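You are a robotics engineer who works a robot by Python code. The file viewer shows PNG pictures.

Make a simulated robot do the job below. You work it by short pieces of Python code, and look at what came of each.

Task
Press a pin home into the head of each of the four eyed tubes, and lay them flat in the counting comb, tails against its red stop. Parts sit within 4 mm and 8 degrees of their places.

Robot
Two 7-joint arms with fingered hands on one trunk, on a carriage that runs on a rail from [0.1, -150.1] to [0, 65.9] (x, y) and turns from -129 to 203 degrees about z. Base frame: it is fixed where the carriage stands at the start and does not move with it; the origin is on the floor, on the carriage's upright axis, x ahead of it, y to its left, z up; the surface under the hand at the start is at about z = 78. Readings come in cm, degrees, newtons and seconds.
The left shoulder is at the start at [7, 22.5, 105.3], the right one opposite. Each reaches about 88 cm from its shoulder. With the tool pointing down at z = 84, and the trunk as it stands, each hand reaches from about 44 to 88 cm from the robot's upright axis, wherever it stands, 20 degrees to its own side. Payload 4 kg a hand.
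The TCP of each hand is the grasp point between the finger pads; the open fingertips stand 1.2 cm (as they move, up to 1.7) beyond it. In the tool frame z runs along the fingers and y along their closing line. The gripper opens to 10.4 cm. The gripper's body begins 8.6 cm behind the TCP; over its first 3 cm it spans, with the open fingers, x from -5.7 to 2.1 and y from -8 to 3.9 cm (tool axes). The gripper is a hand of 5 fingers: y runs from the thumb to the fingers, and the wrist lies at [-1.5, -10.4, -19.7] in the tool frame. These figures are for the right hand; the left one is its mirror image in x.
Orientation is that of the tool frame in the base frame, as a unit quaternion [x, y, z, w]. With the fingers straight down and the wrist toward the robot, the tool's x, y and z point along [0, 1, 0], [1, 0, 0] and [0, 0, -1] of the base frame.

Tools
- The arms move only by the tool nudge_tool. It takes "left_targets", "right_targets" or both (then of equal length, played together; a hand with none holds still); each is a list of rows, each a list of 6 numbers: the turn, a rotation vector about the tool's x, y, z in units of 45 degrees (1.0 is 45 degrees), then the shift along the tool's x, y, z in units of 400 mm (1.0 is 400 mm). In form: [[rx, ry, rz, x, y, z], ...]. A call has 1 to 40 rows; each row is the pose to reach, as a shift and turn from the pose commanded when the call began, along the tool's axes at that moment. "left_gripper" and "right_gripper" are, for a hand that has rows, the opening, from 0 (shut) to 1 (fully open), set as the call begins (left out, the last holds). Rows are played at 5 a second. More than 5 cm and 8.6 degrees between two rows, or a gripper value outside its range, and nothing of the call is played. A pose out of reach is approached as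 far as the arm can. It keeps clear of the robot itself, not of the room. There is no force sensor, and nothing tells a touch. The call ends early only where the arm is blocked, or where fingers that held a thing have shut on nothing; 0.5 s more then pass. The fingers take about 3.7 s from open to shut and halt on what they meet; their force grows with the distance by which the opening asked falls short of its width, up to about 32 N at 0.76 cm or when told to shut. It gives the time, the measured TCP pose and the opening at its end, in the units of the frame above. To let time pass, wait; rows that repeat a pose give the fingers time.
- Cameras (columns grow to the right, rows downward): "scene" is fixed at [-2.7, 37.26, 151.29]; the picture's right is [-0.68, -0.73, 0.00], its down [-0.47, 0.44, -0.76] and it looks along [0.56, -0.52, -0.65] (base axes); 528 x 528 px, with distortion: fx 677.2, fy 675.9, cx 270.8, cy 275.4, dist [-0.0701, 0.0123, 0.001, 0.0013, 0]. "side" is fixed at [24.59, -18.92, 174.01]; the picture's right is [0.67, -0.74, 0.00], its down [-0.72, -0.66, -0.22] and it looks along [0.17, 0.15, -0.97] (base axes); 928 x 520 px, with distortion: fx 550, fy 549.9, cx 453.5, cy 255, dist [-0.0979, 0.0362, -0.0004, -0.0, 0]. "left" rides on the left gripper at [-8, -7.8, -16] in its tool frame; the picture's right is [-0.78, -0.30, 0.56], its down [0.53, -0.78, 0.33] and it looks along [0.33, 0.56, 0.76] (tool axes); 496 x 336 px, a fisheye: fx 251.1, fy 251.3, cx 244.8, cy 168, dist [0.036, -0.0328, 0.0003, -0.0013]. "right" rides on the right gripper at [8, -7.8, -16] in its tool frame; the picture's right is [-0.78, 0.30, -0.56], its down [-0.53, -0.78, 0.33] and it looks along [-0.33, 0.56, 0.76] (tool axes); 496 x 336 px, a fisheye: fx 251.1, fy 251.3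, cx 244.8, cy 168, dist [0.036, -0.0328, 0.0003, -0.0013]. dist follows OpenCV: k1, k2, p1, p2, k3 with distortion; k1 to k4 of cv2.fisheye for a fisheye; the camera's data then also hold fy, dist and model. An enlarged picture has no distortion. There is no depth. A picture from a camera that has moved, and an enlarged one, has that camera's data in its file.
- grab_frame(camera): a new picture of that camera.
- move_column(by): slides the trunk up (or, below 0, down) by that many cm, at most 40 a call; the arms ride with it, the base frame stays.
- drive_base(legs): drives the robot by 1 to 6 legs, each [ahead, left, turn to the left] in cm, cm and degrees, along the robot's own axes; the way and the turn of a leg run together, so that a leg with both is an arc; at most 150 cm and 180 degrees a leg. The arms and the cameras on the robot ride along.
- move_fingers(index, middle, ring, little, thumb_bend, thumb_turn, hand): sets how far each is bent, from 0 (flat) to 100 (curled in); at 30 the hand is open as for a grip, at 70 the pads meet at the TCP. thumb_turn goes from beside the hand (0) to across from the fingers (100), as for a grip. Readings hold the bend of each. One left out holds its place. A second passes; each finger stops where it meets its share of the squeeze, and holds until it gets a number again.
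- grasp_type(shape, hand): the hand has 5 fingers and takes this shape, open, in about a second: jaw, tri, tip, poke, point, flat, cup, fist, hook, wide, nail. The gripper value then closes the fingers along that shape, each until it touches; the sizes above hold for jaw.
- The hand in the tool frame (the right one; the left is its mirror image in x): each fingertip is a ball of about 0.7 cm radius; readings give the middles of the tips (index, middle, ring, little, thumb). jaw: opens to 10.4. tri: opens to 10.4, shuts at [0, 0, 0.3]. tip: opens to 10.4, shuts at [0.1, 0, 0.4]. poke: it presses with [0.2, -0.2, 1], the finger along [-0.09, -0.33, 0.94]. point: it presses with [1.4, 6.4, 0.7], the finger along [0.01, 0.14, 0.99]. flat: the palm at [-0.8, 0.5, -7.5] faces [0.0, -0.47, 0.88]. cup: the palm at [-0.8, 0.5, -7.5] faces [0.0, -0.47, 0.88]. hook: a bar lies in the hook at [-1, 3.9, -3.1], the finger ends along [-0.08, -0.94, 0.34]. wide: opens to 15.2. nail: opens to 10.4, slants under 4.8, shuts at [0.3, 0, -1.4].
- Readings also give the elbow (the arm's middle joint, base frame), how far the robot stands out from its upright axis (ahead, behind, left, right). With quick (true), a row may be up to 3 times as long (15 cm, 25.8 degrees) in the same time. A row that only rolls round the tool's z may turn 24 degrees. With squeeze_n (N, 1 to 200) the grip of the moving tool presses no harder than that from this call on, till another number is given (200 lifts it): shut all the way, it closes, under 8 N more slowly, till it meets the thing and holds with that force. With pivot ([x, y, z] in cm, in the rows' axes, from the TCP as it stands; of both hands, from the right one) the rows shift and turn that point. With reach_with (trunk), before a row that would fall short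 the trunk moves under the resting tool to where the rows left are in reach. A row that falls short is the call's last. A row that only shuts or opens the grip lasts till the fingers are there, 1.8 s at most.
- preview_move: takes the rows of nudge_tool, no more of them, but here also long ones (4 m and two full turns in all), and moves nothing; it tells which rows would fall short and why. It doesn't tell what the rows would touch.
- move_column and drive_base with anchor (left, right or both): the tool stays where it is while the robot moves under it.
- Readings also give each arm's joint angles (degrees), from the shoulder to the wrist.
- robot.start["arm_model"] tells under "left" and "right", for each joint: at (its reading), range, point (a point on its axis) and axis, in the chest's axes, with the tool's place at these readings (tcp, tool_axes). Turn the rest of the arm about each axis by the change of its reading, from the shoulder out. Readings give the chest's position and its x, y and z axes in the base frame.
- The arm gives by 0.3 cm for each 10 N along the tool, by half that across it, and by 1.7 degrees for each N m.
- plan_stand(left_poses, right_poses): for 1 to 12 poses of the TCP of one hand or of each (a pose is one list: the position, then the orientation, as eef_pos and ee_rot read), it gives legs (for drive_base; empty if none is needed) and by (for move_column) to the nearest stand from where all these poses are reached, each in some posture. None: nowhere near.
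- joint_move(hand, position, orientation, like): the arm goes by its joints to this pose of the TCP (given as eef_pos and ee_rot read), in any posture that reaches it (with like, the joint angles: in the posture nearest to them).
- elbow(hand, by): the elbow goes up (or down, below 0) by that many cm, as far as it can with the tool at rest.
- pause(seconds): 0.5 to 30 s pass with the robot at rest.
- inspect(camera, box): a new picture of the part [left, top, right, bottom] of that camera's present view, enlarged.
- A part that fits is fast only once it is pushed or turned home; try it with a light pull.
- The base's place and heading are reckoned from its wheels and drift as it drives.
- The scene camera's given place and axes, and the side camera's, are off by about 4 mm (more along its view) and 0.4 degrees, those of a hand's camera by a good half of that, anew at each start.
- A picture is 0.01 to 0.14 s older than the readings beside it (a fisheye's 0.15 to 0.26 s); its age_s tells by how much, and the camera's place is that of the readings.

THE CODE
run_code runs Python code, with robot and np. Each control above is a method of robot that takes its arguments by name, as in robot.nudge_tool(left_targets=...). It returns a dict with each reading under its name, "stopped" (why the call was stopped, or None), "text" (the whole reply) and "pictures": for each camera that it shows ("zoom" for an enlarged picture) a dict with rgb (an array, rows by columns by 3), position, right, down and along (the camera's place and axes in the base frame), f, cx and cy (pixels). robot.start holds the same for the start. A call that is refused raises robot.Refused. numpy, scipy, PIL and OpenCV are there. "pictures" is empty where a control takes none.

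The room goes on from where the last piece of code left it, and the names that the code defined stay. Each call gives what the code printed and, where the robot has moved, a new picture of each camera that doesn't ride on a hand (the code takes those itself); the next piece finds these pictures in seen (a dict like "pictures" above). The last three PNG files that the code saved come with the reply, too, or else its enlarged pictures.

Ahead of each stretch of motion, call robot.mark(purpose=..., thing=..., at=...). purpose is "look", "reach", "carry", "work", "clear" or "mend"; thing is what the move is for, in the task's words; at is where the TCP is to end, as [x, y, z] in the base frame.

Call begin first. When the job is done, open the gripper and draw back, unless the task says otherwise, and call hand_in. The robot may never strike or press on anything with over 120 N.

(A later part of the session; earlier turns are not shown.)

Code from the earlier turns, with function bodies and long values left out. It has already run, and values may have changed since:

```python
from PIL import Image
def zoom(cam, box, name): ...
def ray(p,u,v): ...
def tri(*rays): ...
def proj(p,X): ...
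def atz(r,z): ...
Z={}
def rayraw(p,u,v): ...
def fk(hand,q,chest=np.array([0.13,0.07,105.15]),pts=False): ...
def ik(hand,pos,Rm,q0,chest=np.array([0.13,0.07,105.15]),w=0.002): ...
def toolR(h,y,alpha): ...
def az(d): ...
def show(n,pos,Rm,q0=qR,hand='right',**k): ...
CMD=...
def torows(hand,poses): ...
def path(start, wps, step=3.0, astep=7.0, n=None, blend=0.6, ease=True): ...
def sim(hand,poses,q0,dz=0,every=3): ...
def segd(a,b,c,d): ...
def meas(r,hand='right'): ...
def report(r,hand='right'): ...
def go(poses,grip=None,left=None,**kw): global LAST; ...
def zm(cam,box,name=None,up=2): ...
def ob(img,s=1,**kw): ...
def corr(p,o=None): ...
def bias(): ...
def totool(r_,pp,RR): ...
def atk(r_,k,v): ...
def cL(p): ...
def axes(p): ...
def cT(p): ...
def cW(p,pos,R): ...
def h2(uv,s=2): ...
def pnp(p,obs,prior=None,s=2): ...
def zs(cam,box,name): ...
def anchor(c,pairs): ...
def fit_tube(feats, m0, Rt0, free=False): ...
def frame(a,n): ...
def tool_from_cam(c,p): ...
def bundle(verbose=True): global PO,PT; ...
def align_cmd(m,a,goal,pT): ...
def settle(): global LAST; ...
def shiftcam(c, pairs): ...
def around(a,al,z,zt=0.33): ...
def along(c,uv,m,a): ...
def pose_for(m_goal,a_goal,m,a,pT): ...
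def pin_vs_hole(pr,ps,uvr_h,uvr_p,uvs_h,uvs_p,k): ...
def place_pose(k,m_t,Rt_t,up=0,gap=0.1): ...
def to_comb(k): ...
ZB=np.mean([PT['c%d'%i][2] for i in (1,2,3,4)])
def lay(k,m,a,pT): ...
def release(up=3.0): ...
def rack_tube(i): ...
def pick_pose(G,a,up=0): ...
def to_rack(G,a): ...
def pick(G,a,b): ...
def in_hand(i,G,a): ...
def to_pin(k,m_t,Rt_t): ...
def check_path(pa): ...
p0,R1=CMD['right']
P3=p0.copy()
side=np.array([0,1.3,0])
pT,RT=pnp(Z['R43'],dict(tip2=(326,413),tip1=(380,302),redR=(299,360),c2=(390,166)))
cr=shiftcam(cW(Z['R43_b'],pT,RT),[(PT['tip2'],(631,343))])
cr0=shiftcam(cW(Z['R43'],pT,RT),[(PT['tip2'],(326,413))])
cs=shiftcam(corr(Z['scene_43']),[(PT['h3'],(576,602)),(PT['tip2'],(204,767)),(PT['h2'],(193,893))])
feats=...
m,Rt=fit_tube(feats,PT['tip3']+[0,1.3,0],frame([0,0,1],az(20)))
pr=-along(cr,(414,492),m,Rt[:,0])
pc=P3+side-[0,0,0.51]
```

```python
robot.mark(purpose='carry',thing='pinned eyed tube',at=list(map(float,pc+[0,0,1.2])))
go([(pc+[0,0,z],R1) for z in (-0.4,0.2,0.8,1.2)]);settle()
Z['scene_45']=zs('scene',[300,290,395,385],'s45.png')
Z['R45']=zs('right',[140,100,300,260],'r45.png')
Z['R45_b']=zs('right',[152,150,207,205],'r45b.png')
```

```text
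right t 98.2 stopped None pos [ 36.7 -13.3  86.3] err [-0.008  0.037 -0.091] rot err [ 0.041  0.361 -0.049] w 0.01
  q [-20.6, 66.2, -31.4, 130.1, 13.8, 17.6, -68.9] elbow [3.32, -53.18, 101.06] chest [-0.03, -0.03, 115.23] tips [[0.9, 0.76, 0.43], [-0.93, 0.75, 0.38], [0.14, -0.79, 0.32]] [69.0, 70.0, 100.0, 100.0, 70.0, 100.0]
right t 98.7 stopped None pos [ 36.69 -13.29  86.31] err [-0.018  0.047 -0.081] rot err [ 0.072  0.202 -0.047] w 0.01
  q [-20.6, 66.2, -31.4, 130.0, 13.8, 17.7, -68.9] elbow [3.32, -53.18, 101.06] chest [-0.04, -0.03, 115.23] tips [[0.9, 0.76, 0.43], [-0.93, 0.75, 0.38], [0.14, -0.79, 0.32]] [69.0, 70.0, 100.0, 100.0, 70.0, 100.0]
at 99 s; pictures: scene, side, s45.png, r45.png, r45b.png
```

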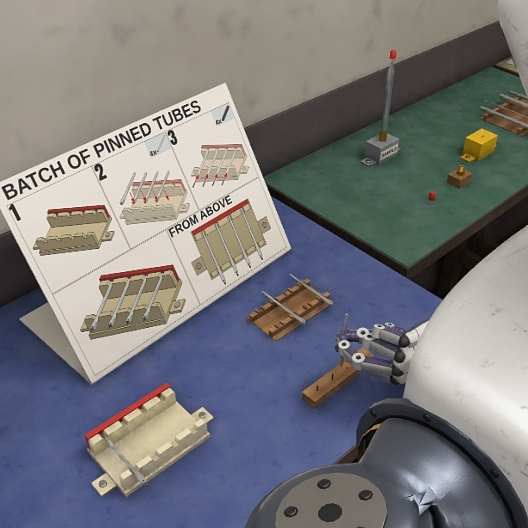

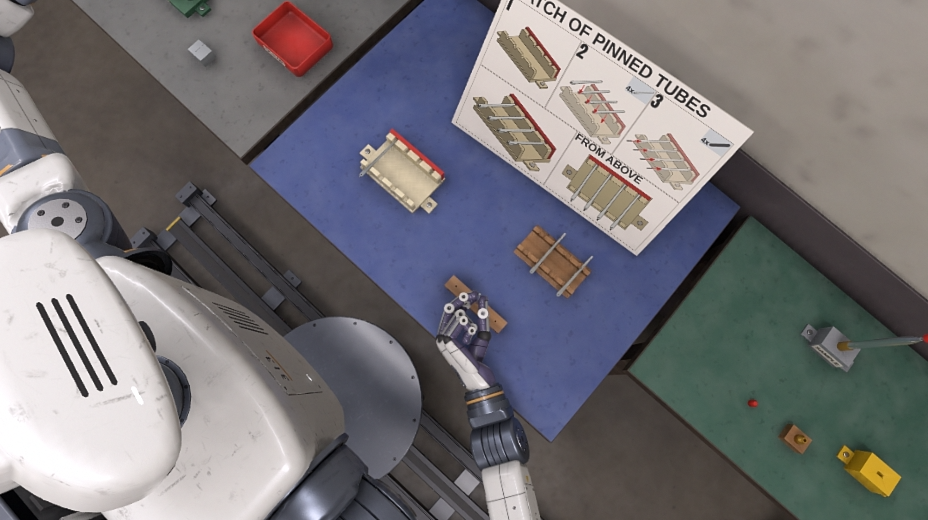

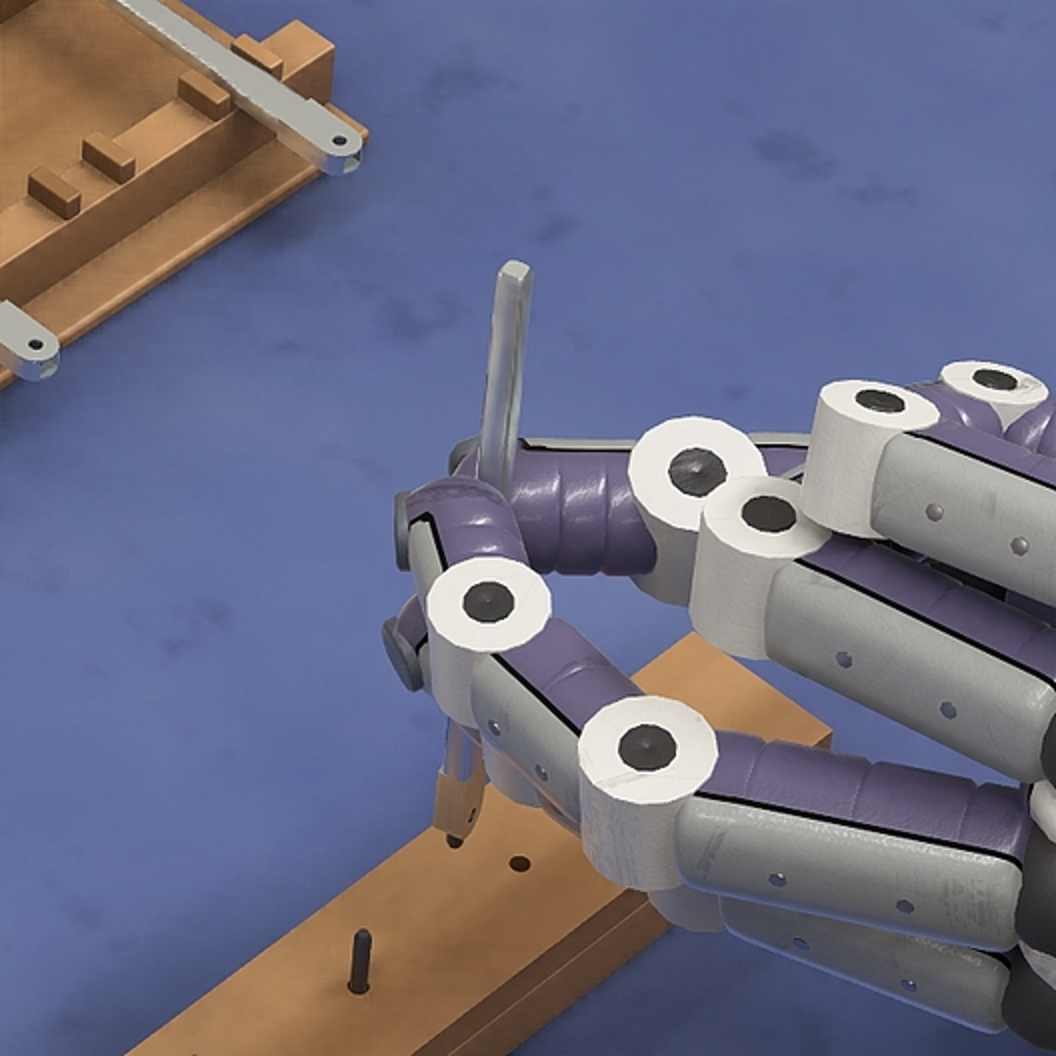

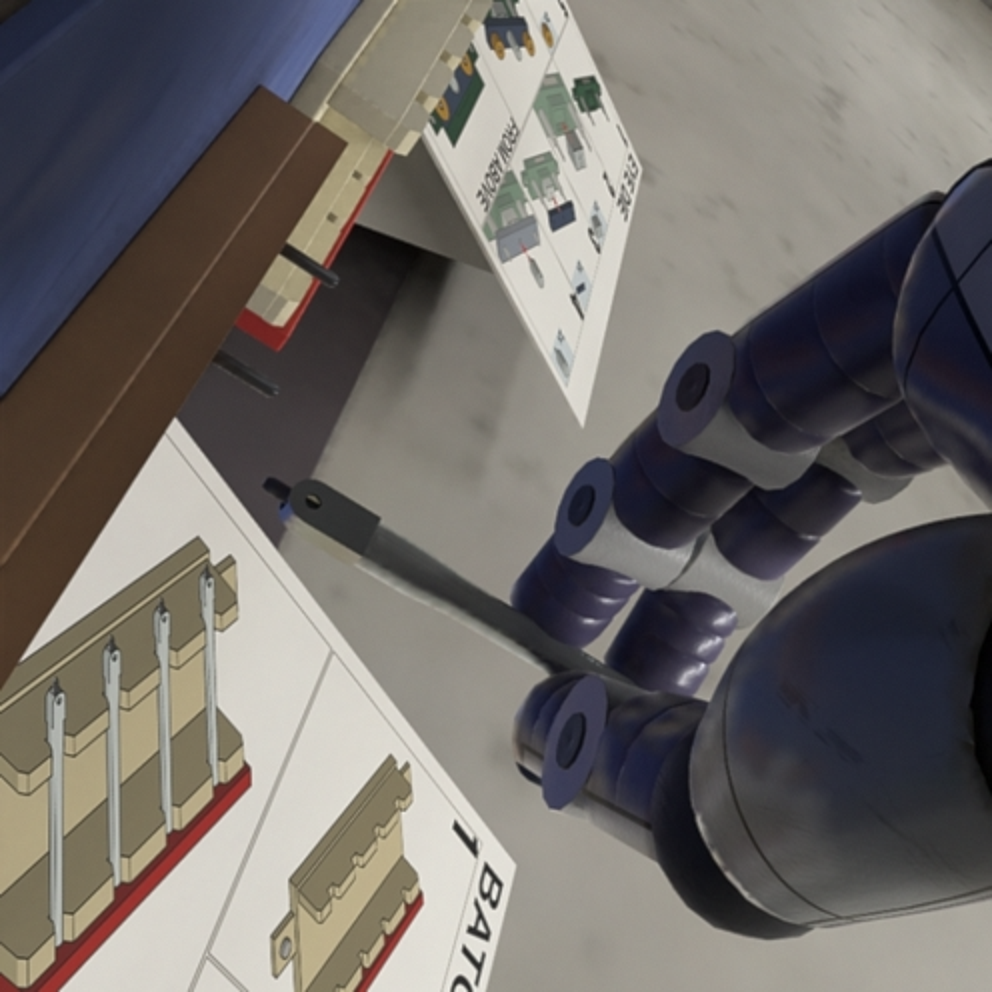

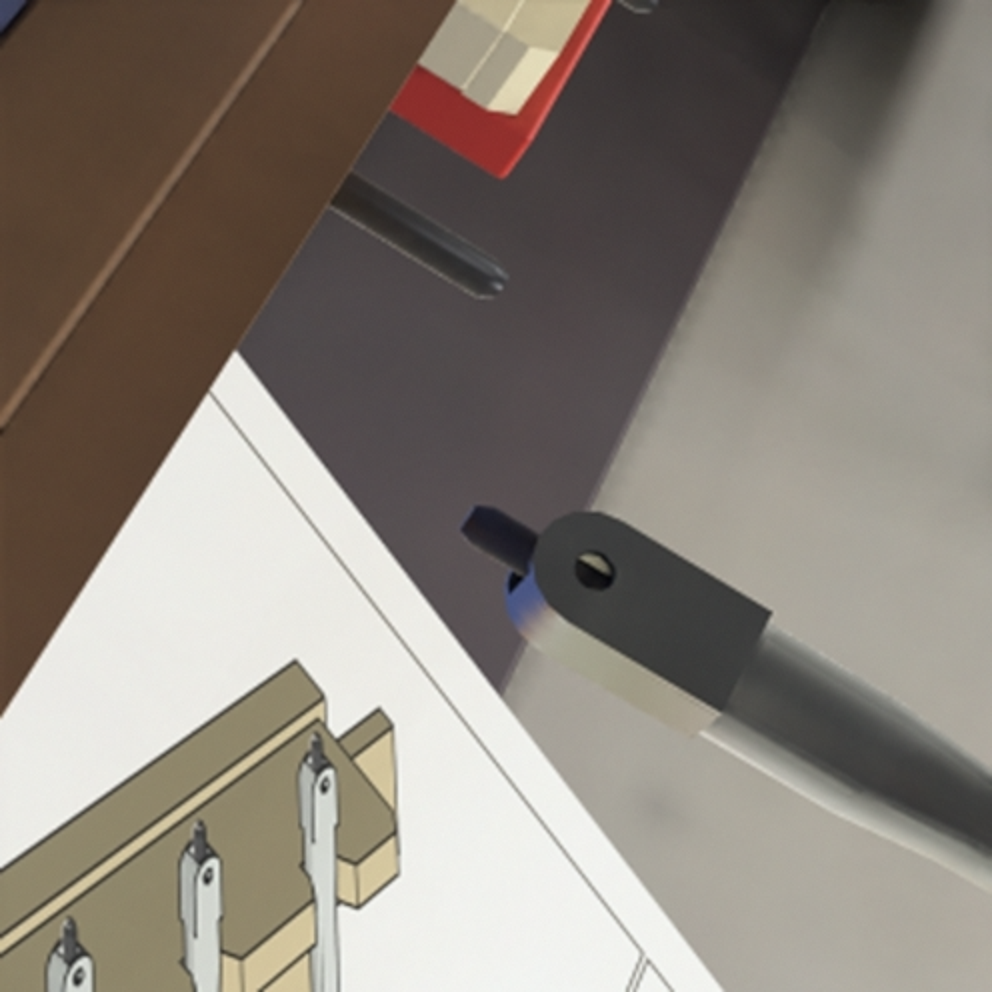

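```python
pT,RT=pnp(Z['R45'],dict(tip2=(277,392),tip1=(337,282),redR=(277,350),c2=(347,145)))
cr=shiftcam(cW(Z['R45_b'],pT,RT),[(PT['tip2'],(504,288))])
cr0=shiftcam(cW(Z['R45'],pT,RT),[(PT['tip2'],(277,392))])
cs=shiftcam(corr(Z['scene_45']),[(PT['h3'],(519,863)),(PT['tip2'],(363,933)),(PT['h2'],(358,987))])
feats=[(cr,'eye',-1,(594,571)),(cr,'cor',(-1,1),(773,612)),(cr,'cor',(-1,-1),(723,713)),(cr,'cor',(1,-1),(697,738)),(cr0,'line',0,(490,621)),
(cs,'cor',(1,1),(439,771)),(cs,'cor',(-1,1),(466,782)),(cs,'eye',-1,(472,815)),(cs,'tail',0,(515,269))]
m,Rt=fit_tube(feats,PT['tip3']+[0,1.3,0.8],frame([0,0,1],az(20)))
pr=-along(cr,(468,518),m,Rt[:,0]);print('protrusion',pr,'gap',m[2]-pr-ZB)
m_t=RT.T@(m-pT);Rt_t=RT.T@Rt;print(m_t,Rt_t)
pa=to_comb(3);print(check_path(pa));print([(p_+R_@np.array([10.3,-8,-16.8])).round(1) for p_,R_ in pa[:10]])
```

```text
pnp [-0.005 -0.091 -0.104  0.118 -0.053  0.024] res 0.6461429938540277
shift [-0.004  0.006 -0.025] [array([0., 0.])]
shift [-0.002  0.002 -0.003] [array([0., 0.])]
shift [-0.007  0.005 -0.007] [array([-0.1, -0.5]), array([-0.1,  0.1]), array([-0. ,  0.1])]
res [ 1.   0.2 -0.3  1.3  0.1 -0.4 -1.4 -0.7  2.3 -0.1 -0.2  0.4 -0.2 -0.1 -0.5  0.1 -0.3] 
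mouth [ 37.051 -13.213  81.404] axis [-0.001 -0.001  1.   ] n [0.948 0.319 0.001]
protrusion 0.354884783824799 gap 1.4010589064131835
[4.861 0.165 0.597] [[-0.999 -0.04  -0.023]
 [-0.02  -0.059  0.998]
 [-0.041  0.997  0.058]]
cam [array([ 27.1, -13.2,  95.9]), array([ 28.3, -11. ,  97.4]), array([29.7, -8.8, 98.9]), array([ 31.3,  -6.6, 100.2]), array([ 33. ,  -4.4, 101.3]), array([ 34.5,  -2.6, 101.3]), array([ 35.3,  -1.2, 100.2]), array([35.3, -0.9, 98.9])]
head [array([ 37. , -13.1,  81.9]), array([ 37.4, -11.6,  83.1]), array([38.6, -8.5, 84.1]), array([39.2, -5.2, 84.8]), array([39.1, -1.7, 84.8]), array([39.2,  1.8, 85. ]), array([39.6,  5.3, 85.2]), array([39.9,  8. , 83.1])]
16 every row is in reach
True
[array([ 23.4, -27.3,  78.2]), array([ 23. , -26.5,  80.7]), array([ 22.9, -25.3,  83.2]), array([ 23.3, -23.5,  85.6]), array([ 24. , -21.6,  88.1]), array([ 24.7, -19.6,  90.4]), array([ 25.4, -17.5,  92.4]), array([ 26.2, -15.4,  94.2]), array([ 27.1, -13.2,  95.9]), array([ 28.3, -11. ,  97.4])]
at 99 s; pictures: scene, side
```

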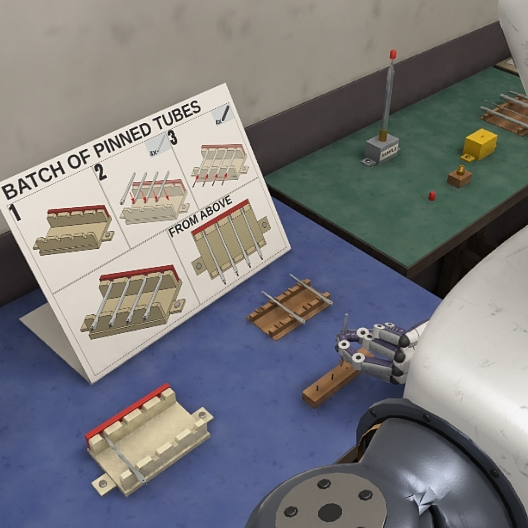

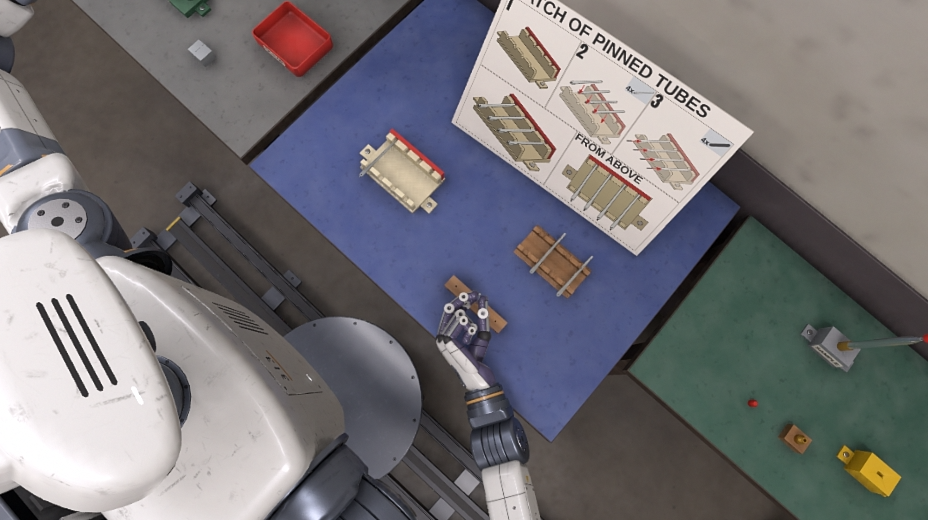

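```python
robot.mark(purpose='carry',thing='pinned eyed tube',at=list(map(float,pa[-1][0])))
go(pa);settle()
Z['scene_46']=zs('scene',[75,370,225,505],'s46.png')
Z['R46']=zs('right',[120,130,310,320],'r46.png')
Z['L46']=zs('left',[305,240,395,325],'l46.png')
c=cW(Z['R46'],*CMD['right'])
for n in PT:
    uv=proj(c,PT[n])*2
    if n[0] in 'fbsr' or n.startswith('tab'):
        if (uv>0).all() and (uv<992).all(): print(n,uv.round())
```

```text
right t 102.3 stopped None pos [44.88  8.27 82.25] err [ 0.101 -0.057  0.006] rot err [ 0.18  -0.008  0.016] w 0.01
  q [46.9, 16.0, -59.5, 96.7, 69.7, -71.4, -27.7] elbow [31.8, -30.28, 93.32] chest [-0.05, -0.04, 115.22] tips [[0.9, 0.76, 0.43], [-0.92, 0.69, 0.47], [-0.07, -0.78, 0.29]] [69.0, 69.0, 100.0, 100.0, 70.0, 100.0]
right t 102.8 stopped None pos [44.85  8.26 82.22] err [ 0.071 -0.067 -0.024] rot err [ 0.18  -0.008  0.016] w 0.01
  q [46.9, 16.1, -59.5, 96.9, 69.7, -71.4, -27.6] elbow [31.95, -30.36, 93.18] chest [-0.04, -0.03, 115.22] tips [[0.9, 0.76, 0.43], [-0.92, 0.69, 0.47], [-0.07, -0.78, 0.29]] [69.0, 69.0, 100.0, 100.0, 70.0, 100.0]
b23a [790. 371.]
b23b [826. 392.]
b23c [767. 466.]
b23d [806. 488.]
f01c [597.  66.]
f01d [626.  86.]
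f12a [581. 102.]
f12b [610. 121.]
f12c [550. 166.]
f12d [581. 188.]
f23a [531. 208.]
f23b [563. 229.]
f23c [494. 287.]
f23d [529. 309.]
redL [911. 131.]
redLf [892. 116.]
redR [821. 603.]
redRf [793. 587.]
screwL [703.  28.]
screwR [489. 570.]
tabL1 [736.  35.]
tabR1 [514. 649.]
tabR2 [408. 598.]
at 103 s; pictures: scene, side, s46.png, r46.png, l46.png
```

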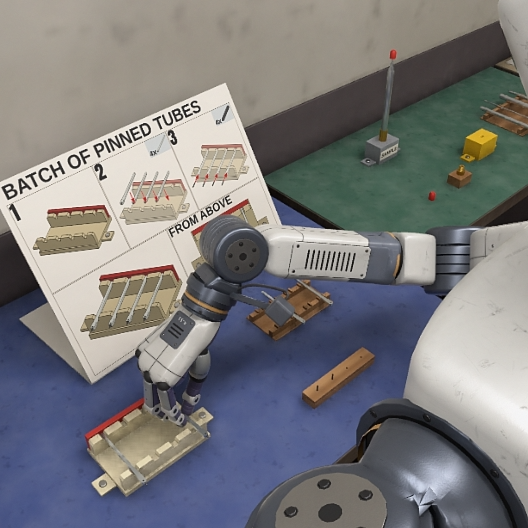

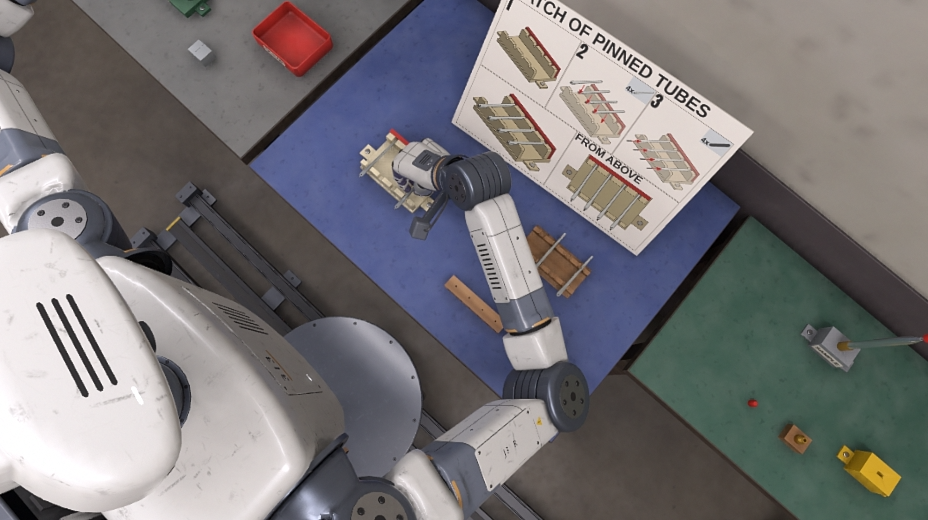

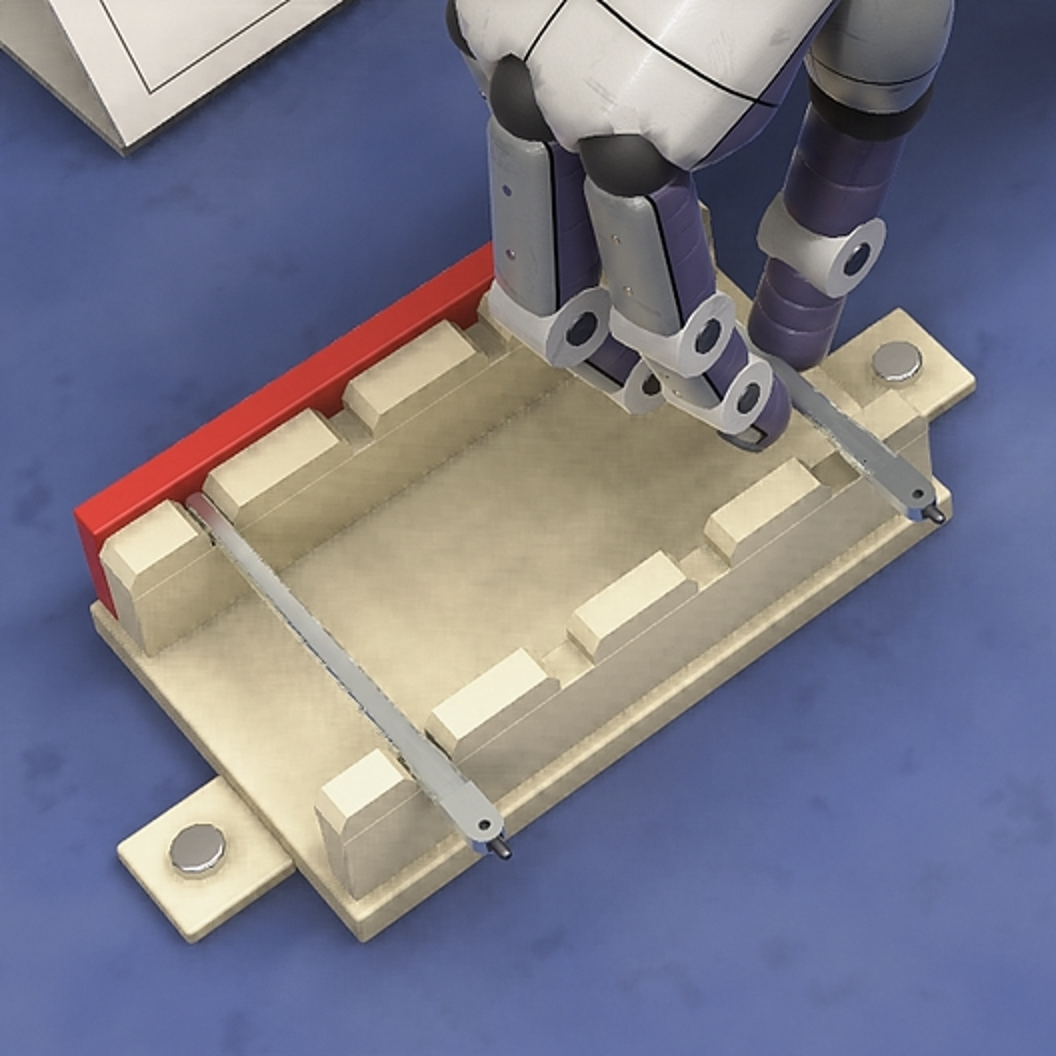

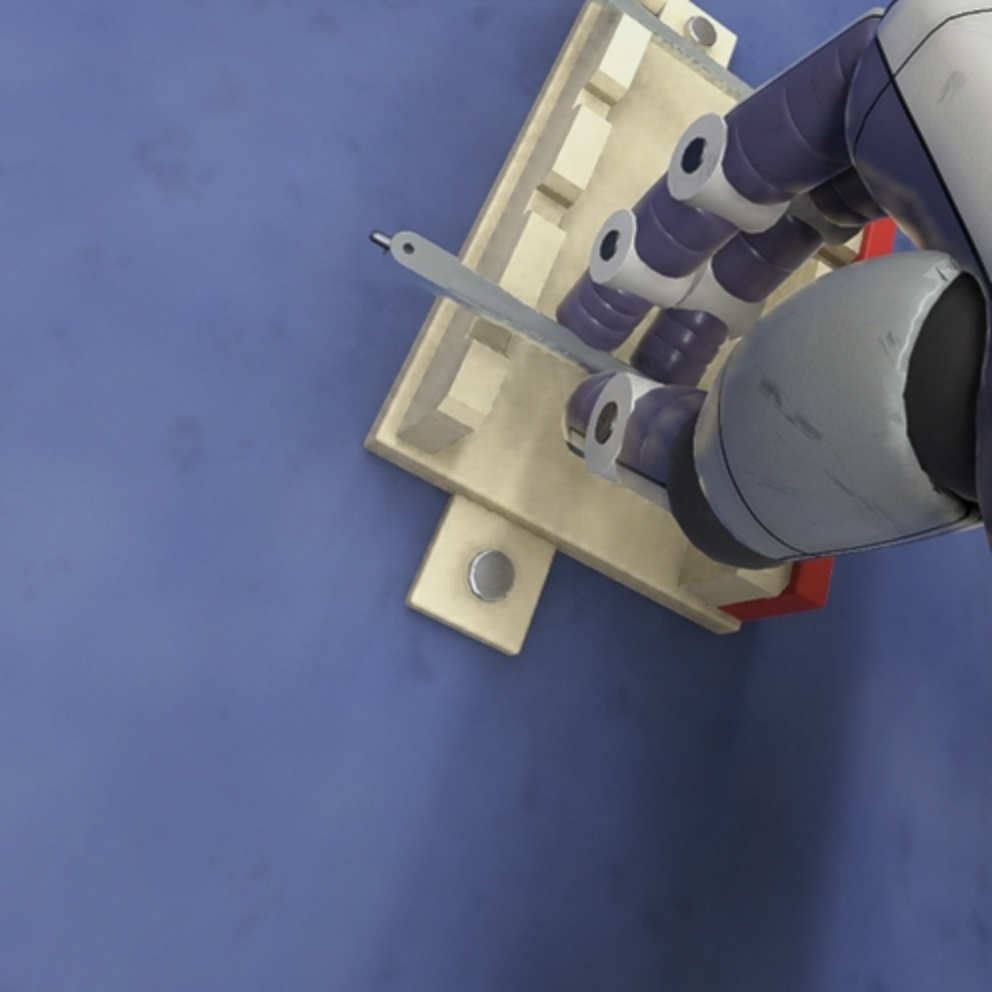

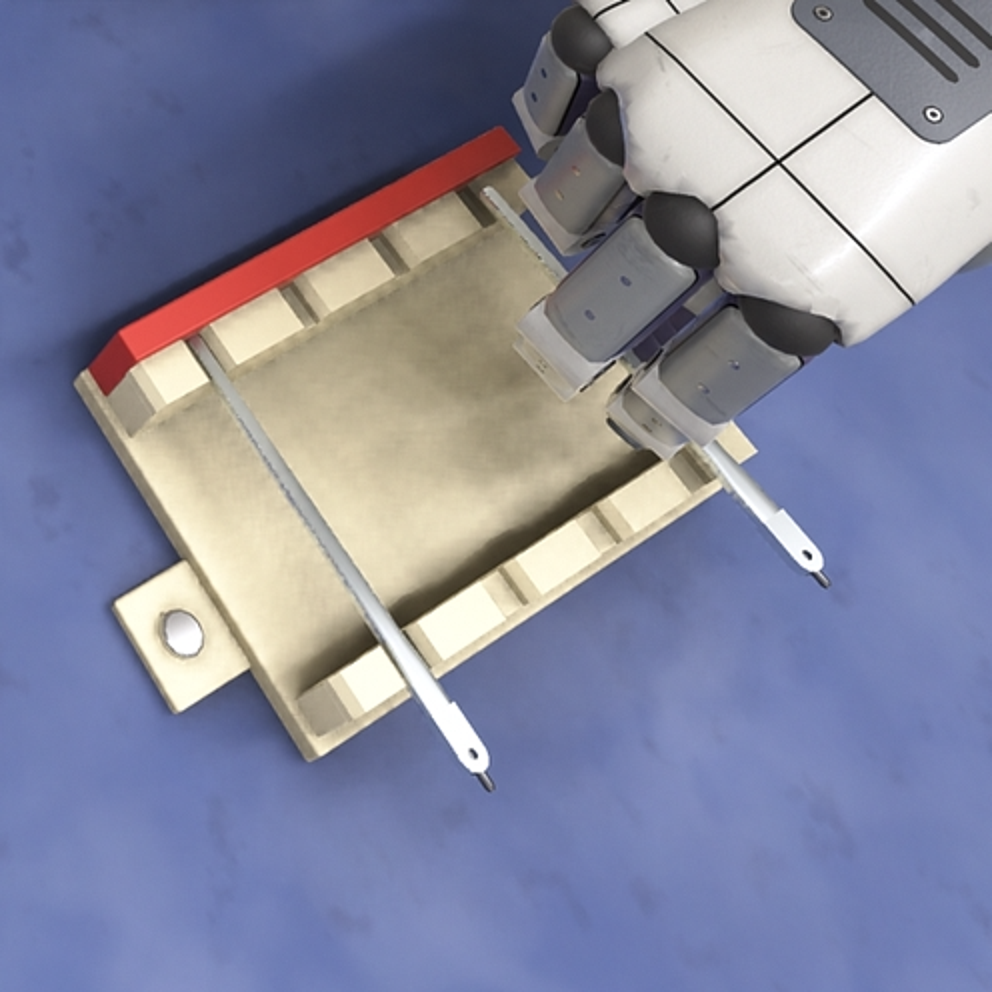

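```python
pT,RT=pnp(Z['R46'],dict(f01c=(597,68),f01d=(627,88),f12a=(581,104),f12b=(611,124),f12c=(551,169),f12d=(583,191),f23a=(531,211),f23b=(563,231),screwL=(703,30),screwR=(491,575),tabR1=(516,654),tabR2=(409,602),redR=(823,607)))
print('pred',pT+RT@m_t,RT@Rt_t[:,0],pT+RT@(m_t+Rt_t[:,0]*9.6))
cr=cW(Z['R46'],pT,RT);cs=corr(Z['scene_46']);cl=cL(Z['L46'])
feats=[(cr,'eye',-1,(408,248)),(cs,'eye',-1,(918,494)),(cl,'eye',-1,(806,555)),(cl,'tail',0,(487,190)),(cr,'line',0,(580,352)),(cs,'line',0,(800,395))]
m,Rt=fit_tube(feats,pT+RT@m_t,RT@Rt_t)
print(m+Rt[:,0]*9.6)
c0=corr(seen['scene']) if 'cam' in seen['scene'] else seen['scene']
for k,X in enumerate([np.array([40.5,17.41,81]),m]):
    u=proj(seen['scene'],X);print(u)
    Z['s46_%d'%k]=zs('scene',[int(u[0])-12,int(u[1])-12,int(u[0])+12,int(u[1])+12],'s46_%d.png'%k)
```

```text
pnp [-0.017  0.062 -0.044  0.122  0.07  -0.074] res 0.4899060144824716
pred [39.878  8.484 81.812] [ 1.    -0.001 -0.001] [49.478  8.471 81.8  ]
res [-0.8 -0.3 -0.9  0.2  1.1  0.3 -1.1 -1.4 -0.5  0. ] 
mouth [39.881  8.243 82.066] axis [ 1.     0.026 -0.016] n [-0.016  0.029 -0.999]
[49.476  8.491 81.915]
[143.478 480.719]
[206.781 434.551]
at 103 s; pictures: s46_0.png, s46_1.png
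```

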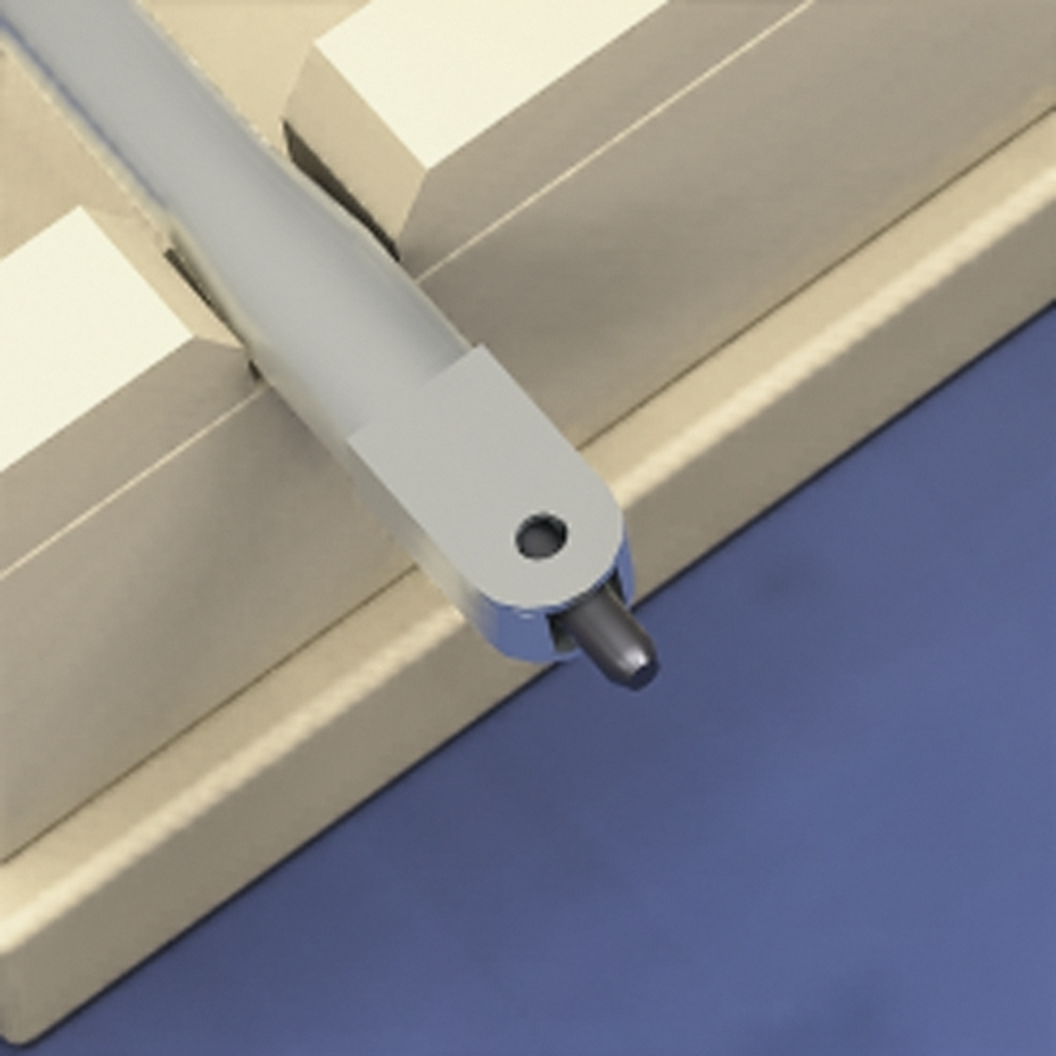

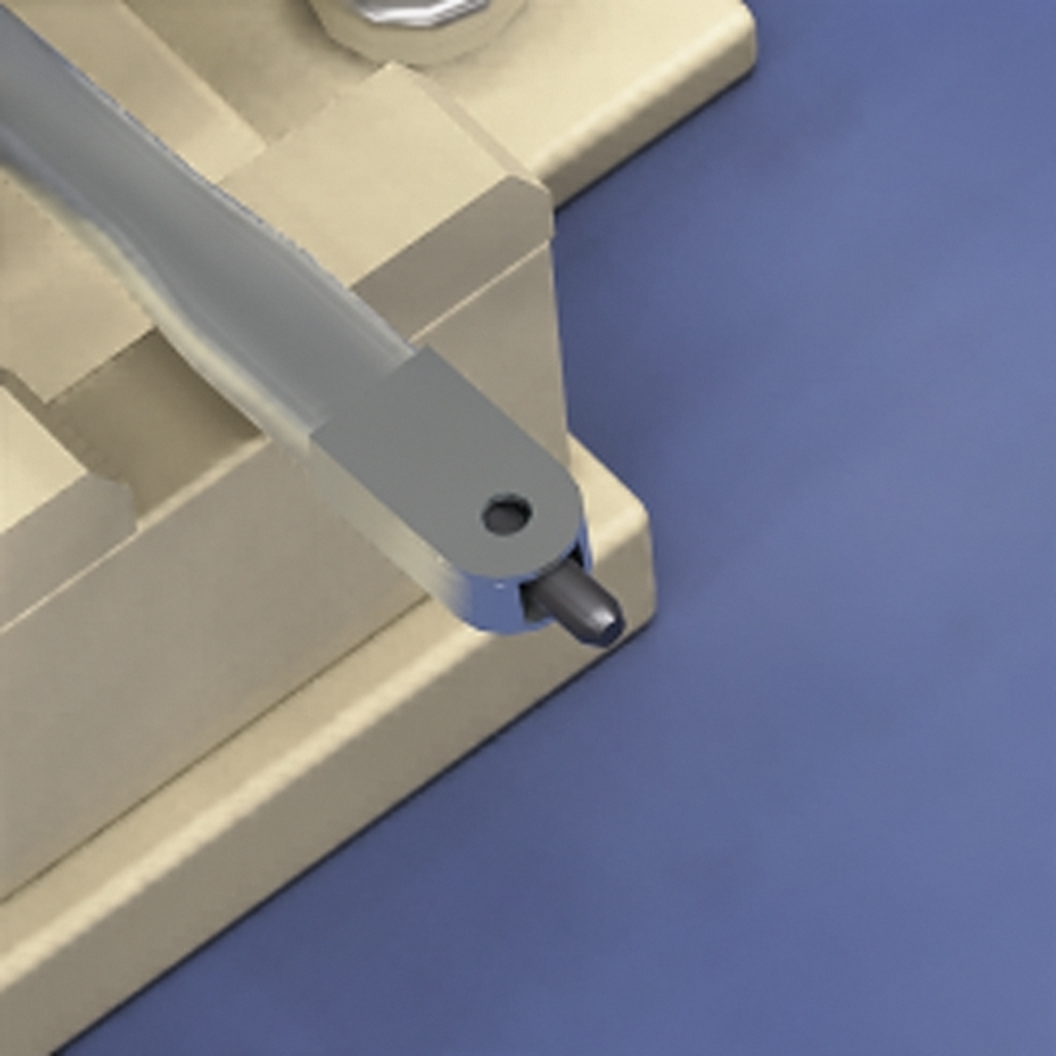

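```python
Z['bd1']=zs('side',[575,195,625,240],'bd1.png')
Z['bd2']=zs('scene',[85,305,135,345],'bd2.png')
p=robot.grab_frame(camera='left')['pictures']['left'];Image.fromarray(p['rgb']).resize((992,672)).save('bd3.png')
```

```text
at 103 s; pictures: bd1.png, bd2.png, bd3.png
```

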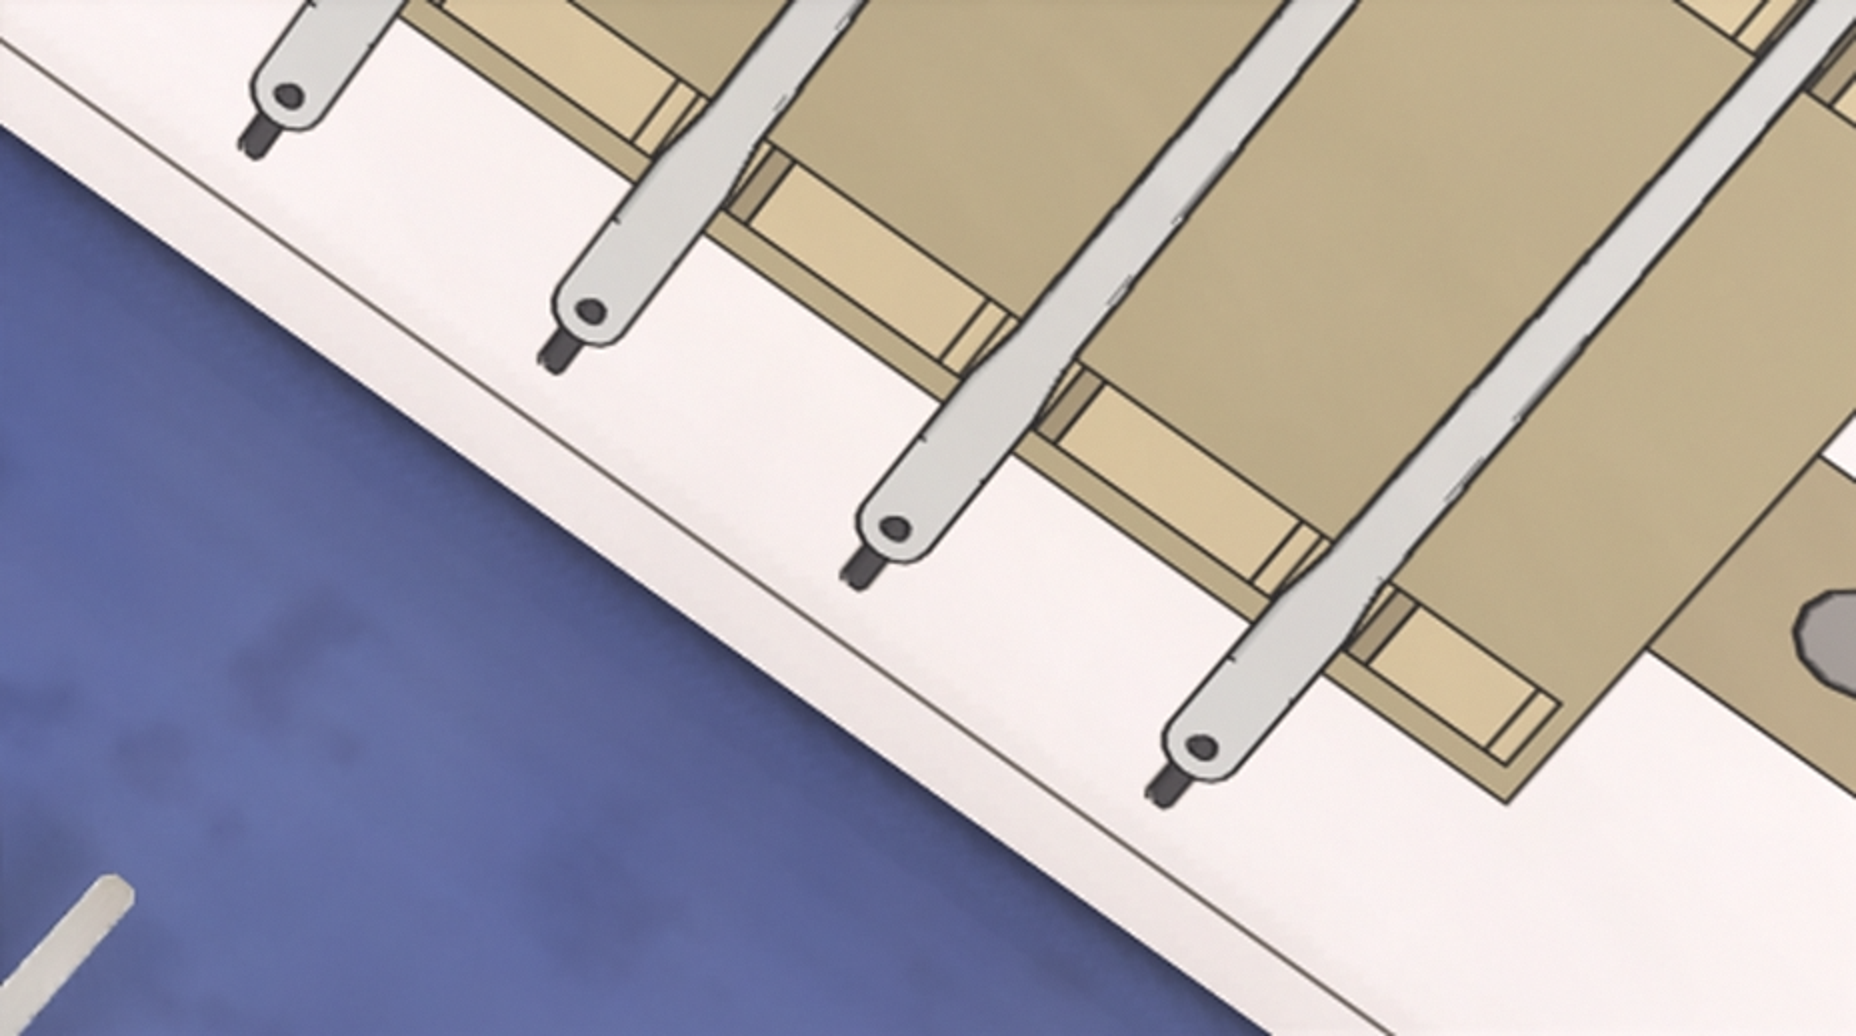

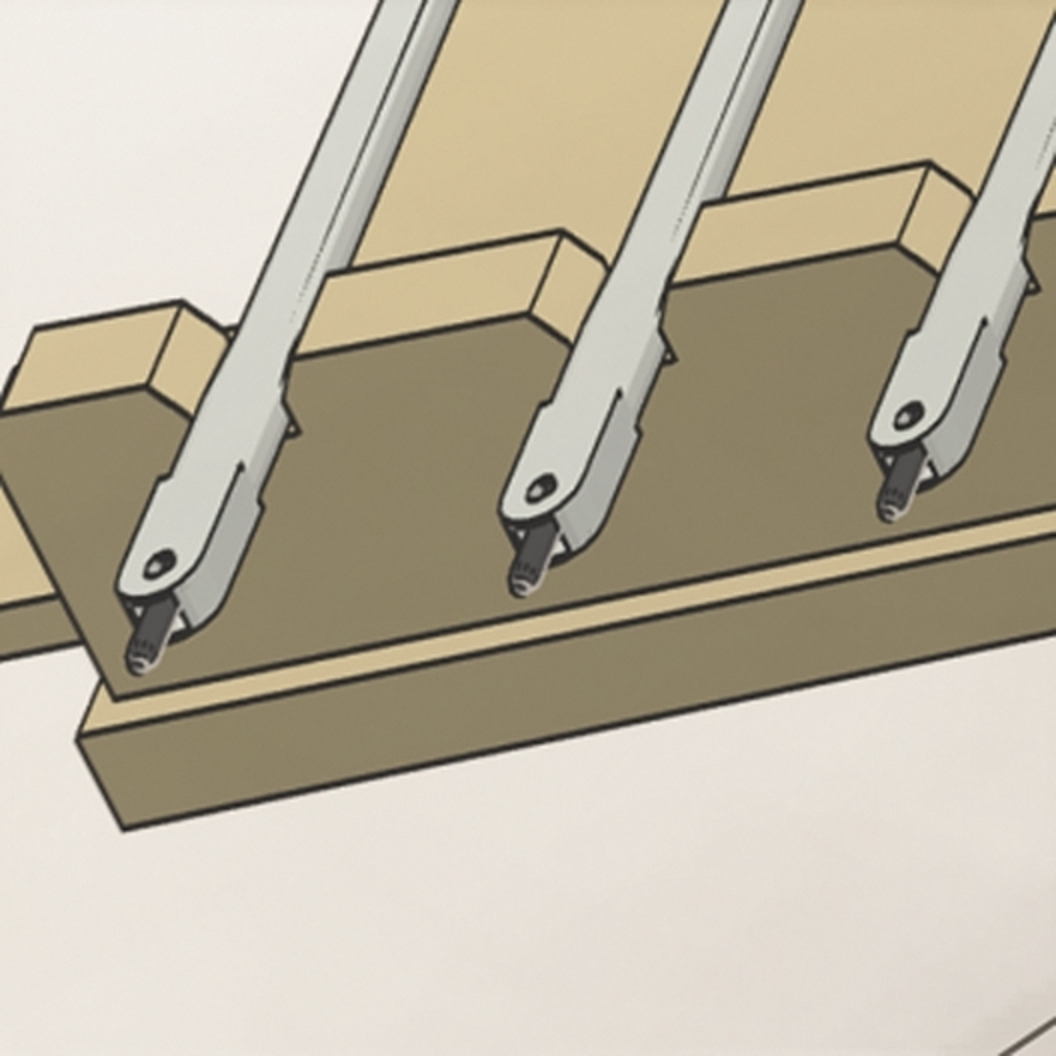

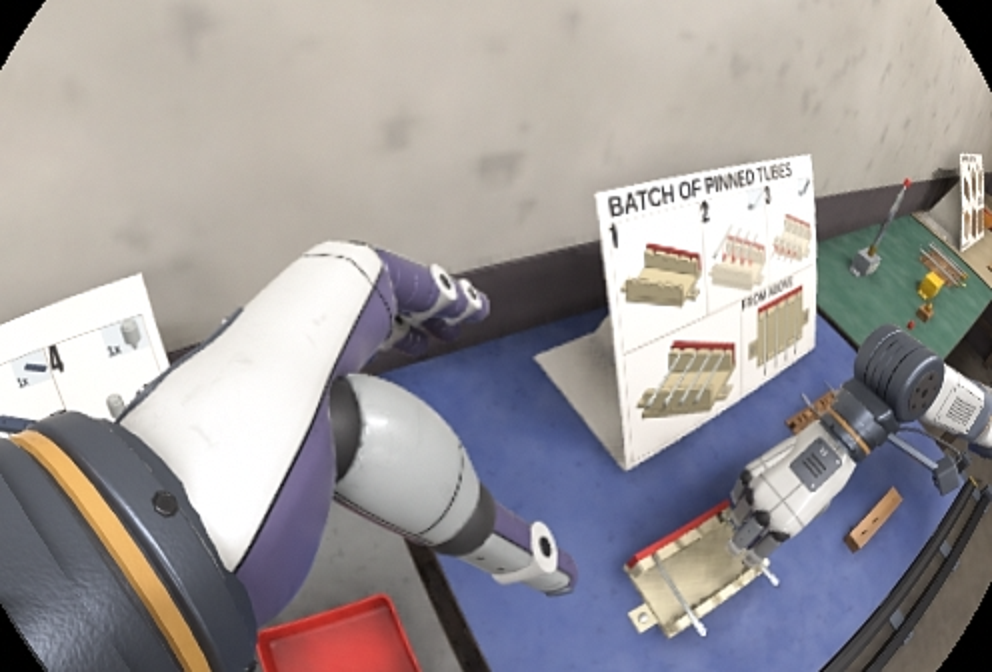

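```python
for nm,c in (('s',cs),('l',cl)):
    print(nm,{n:tuple((proj(c,PT[n])*2+.5).round()) for n in ['f23a','f23b','f23c','f23d','b23c','b23d','screwR','redRf']})
print(tri(ray(cs,*h2((484,825))),ray(cl,*h2((473,753)))))
print(tri(ray(cs,*h2((918,494))),ray(cl,*h2((806,555)))),tri(ray(cs,*h2((918,494))),ray(cr,*h2((408,248)))),tri(ray(cl,*h2((806,555))),ray(cr,*h2((408,248)))))
Z['R46_b']=zs('right',[152,150,207,205],'r46b.png')
Z['L46_b']=zs('left',[338,248,363,273],'l46b.png')
```

```text
s {'f23a': (np.float64(737.0), np.float64(542.0)), 'f23b': (np.float64(711.0), np.float64(516.0)), 'f23c': (np.float64(821.0), np.float64(485.0)), 'f23d': (np.float64(795.0), np.float64(458.0)), 'b23c': (np.float64(608.0), np.float64(266.0)), 'b23d': (np.float64(577.0), np.float64(234.0)), 'screwR': (np.float64(897.0), np.float64(360.0)), 'redRf': (np.float64(673.0), np.float64(161.0))}
l {'f23a': (np.float64(637.0), np.float64(532.0)), 'f23b': (np.float64(610.0), np.float64(498.0)), 'f23c': (np.float64(692.0), np.float64(494.0)), 'f23d': (np.float64(665.0), np.float64(460.0)), 'b23c': (np.float64(477.0), np.float64(223.0)), 'b23d': (np.float64(449.0), np.float64(187.0)), 'screwR': (np.float64(655.0), np.float64(342.0)), 'redRf': (np.float64(522.0), np.float64(150.0))}
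(array([40.586, 17.412, 81.062]), [0.011767400557624938, 0.011767400557628685])
(array([40.21 ,  8.202, 82.162]), [0.01728780444015417, 0.017287804440158174]) (array([40.189,  8.231, 82.257]), [0.024997128347220034, 0.02499712834721904]) (array([40.213,  8.266, 82.222]), [0.003996641832697033, 0.0039966418326914934])
at 103 s; pictures: r46b.png, l46b.png
```

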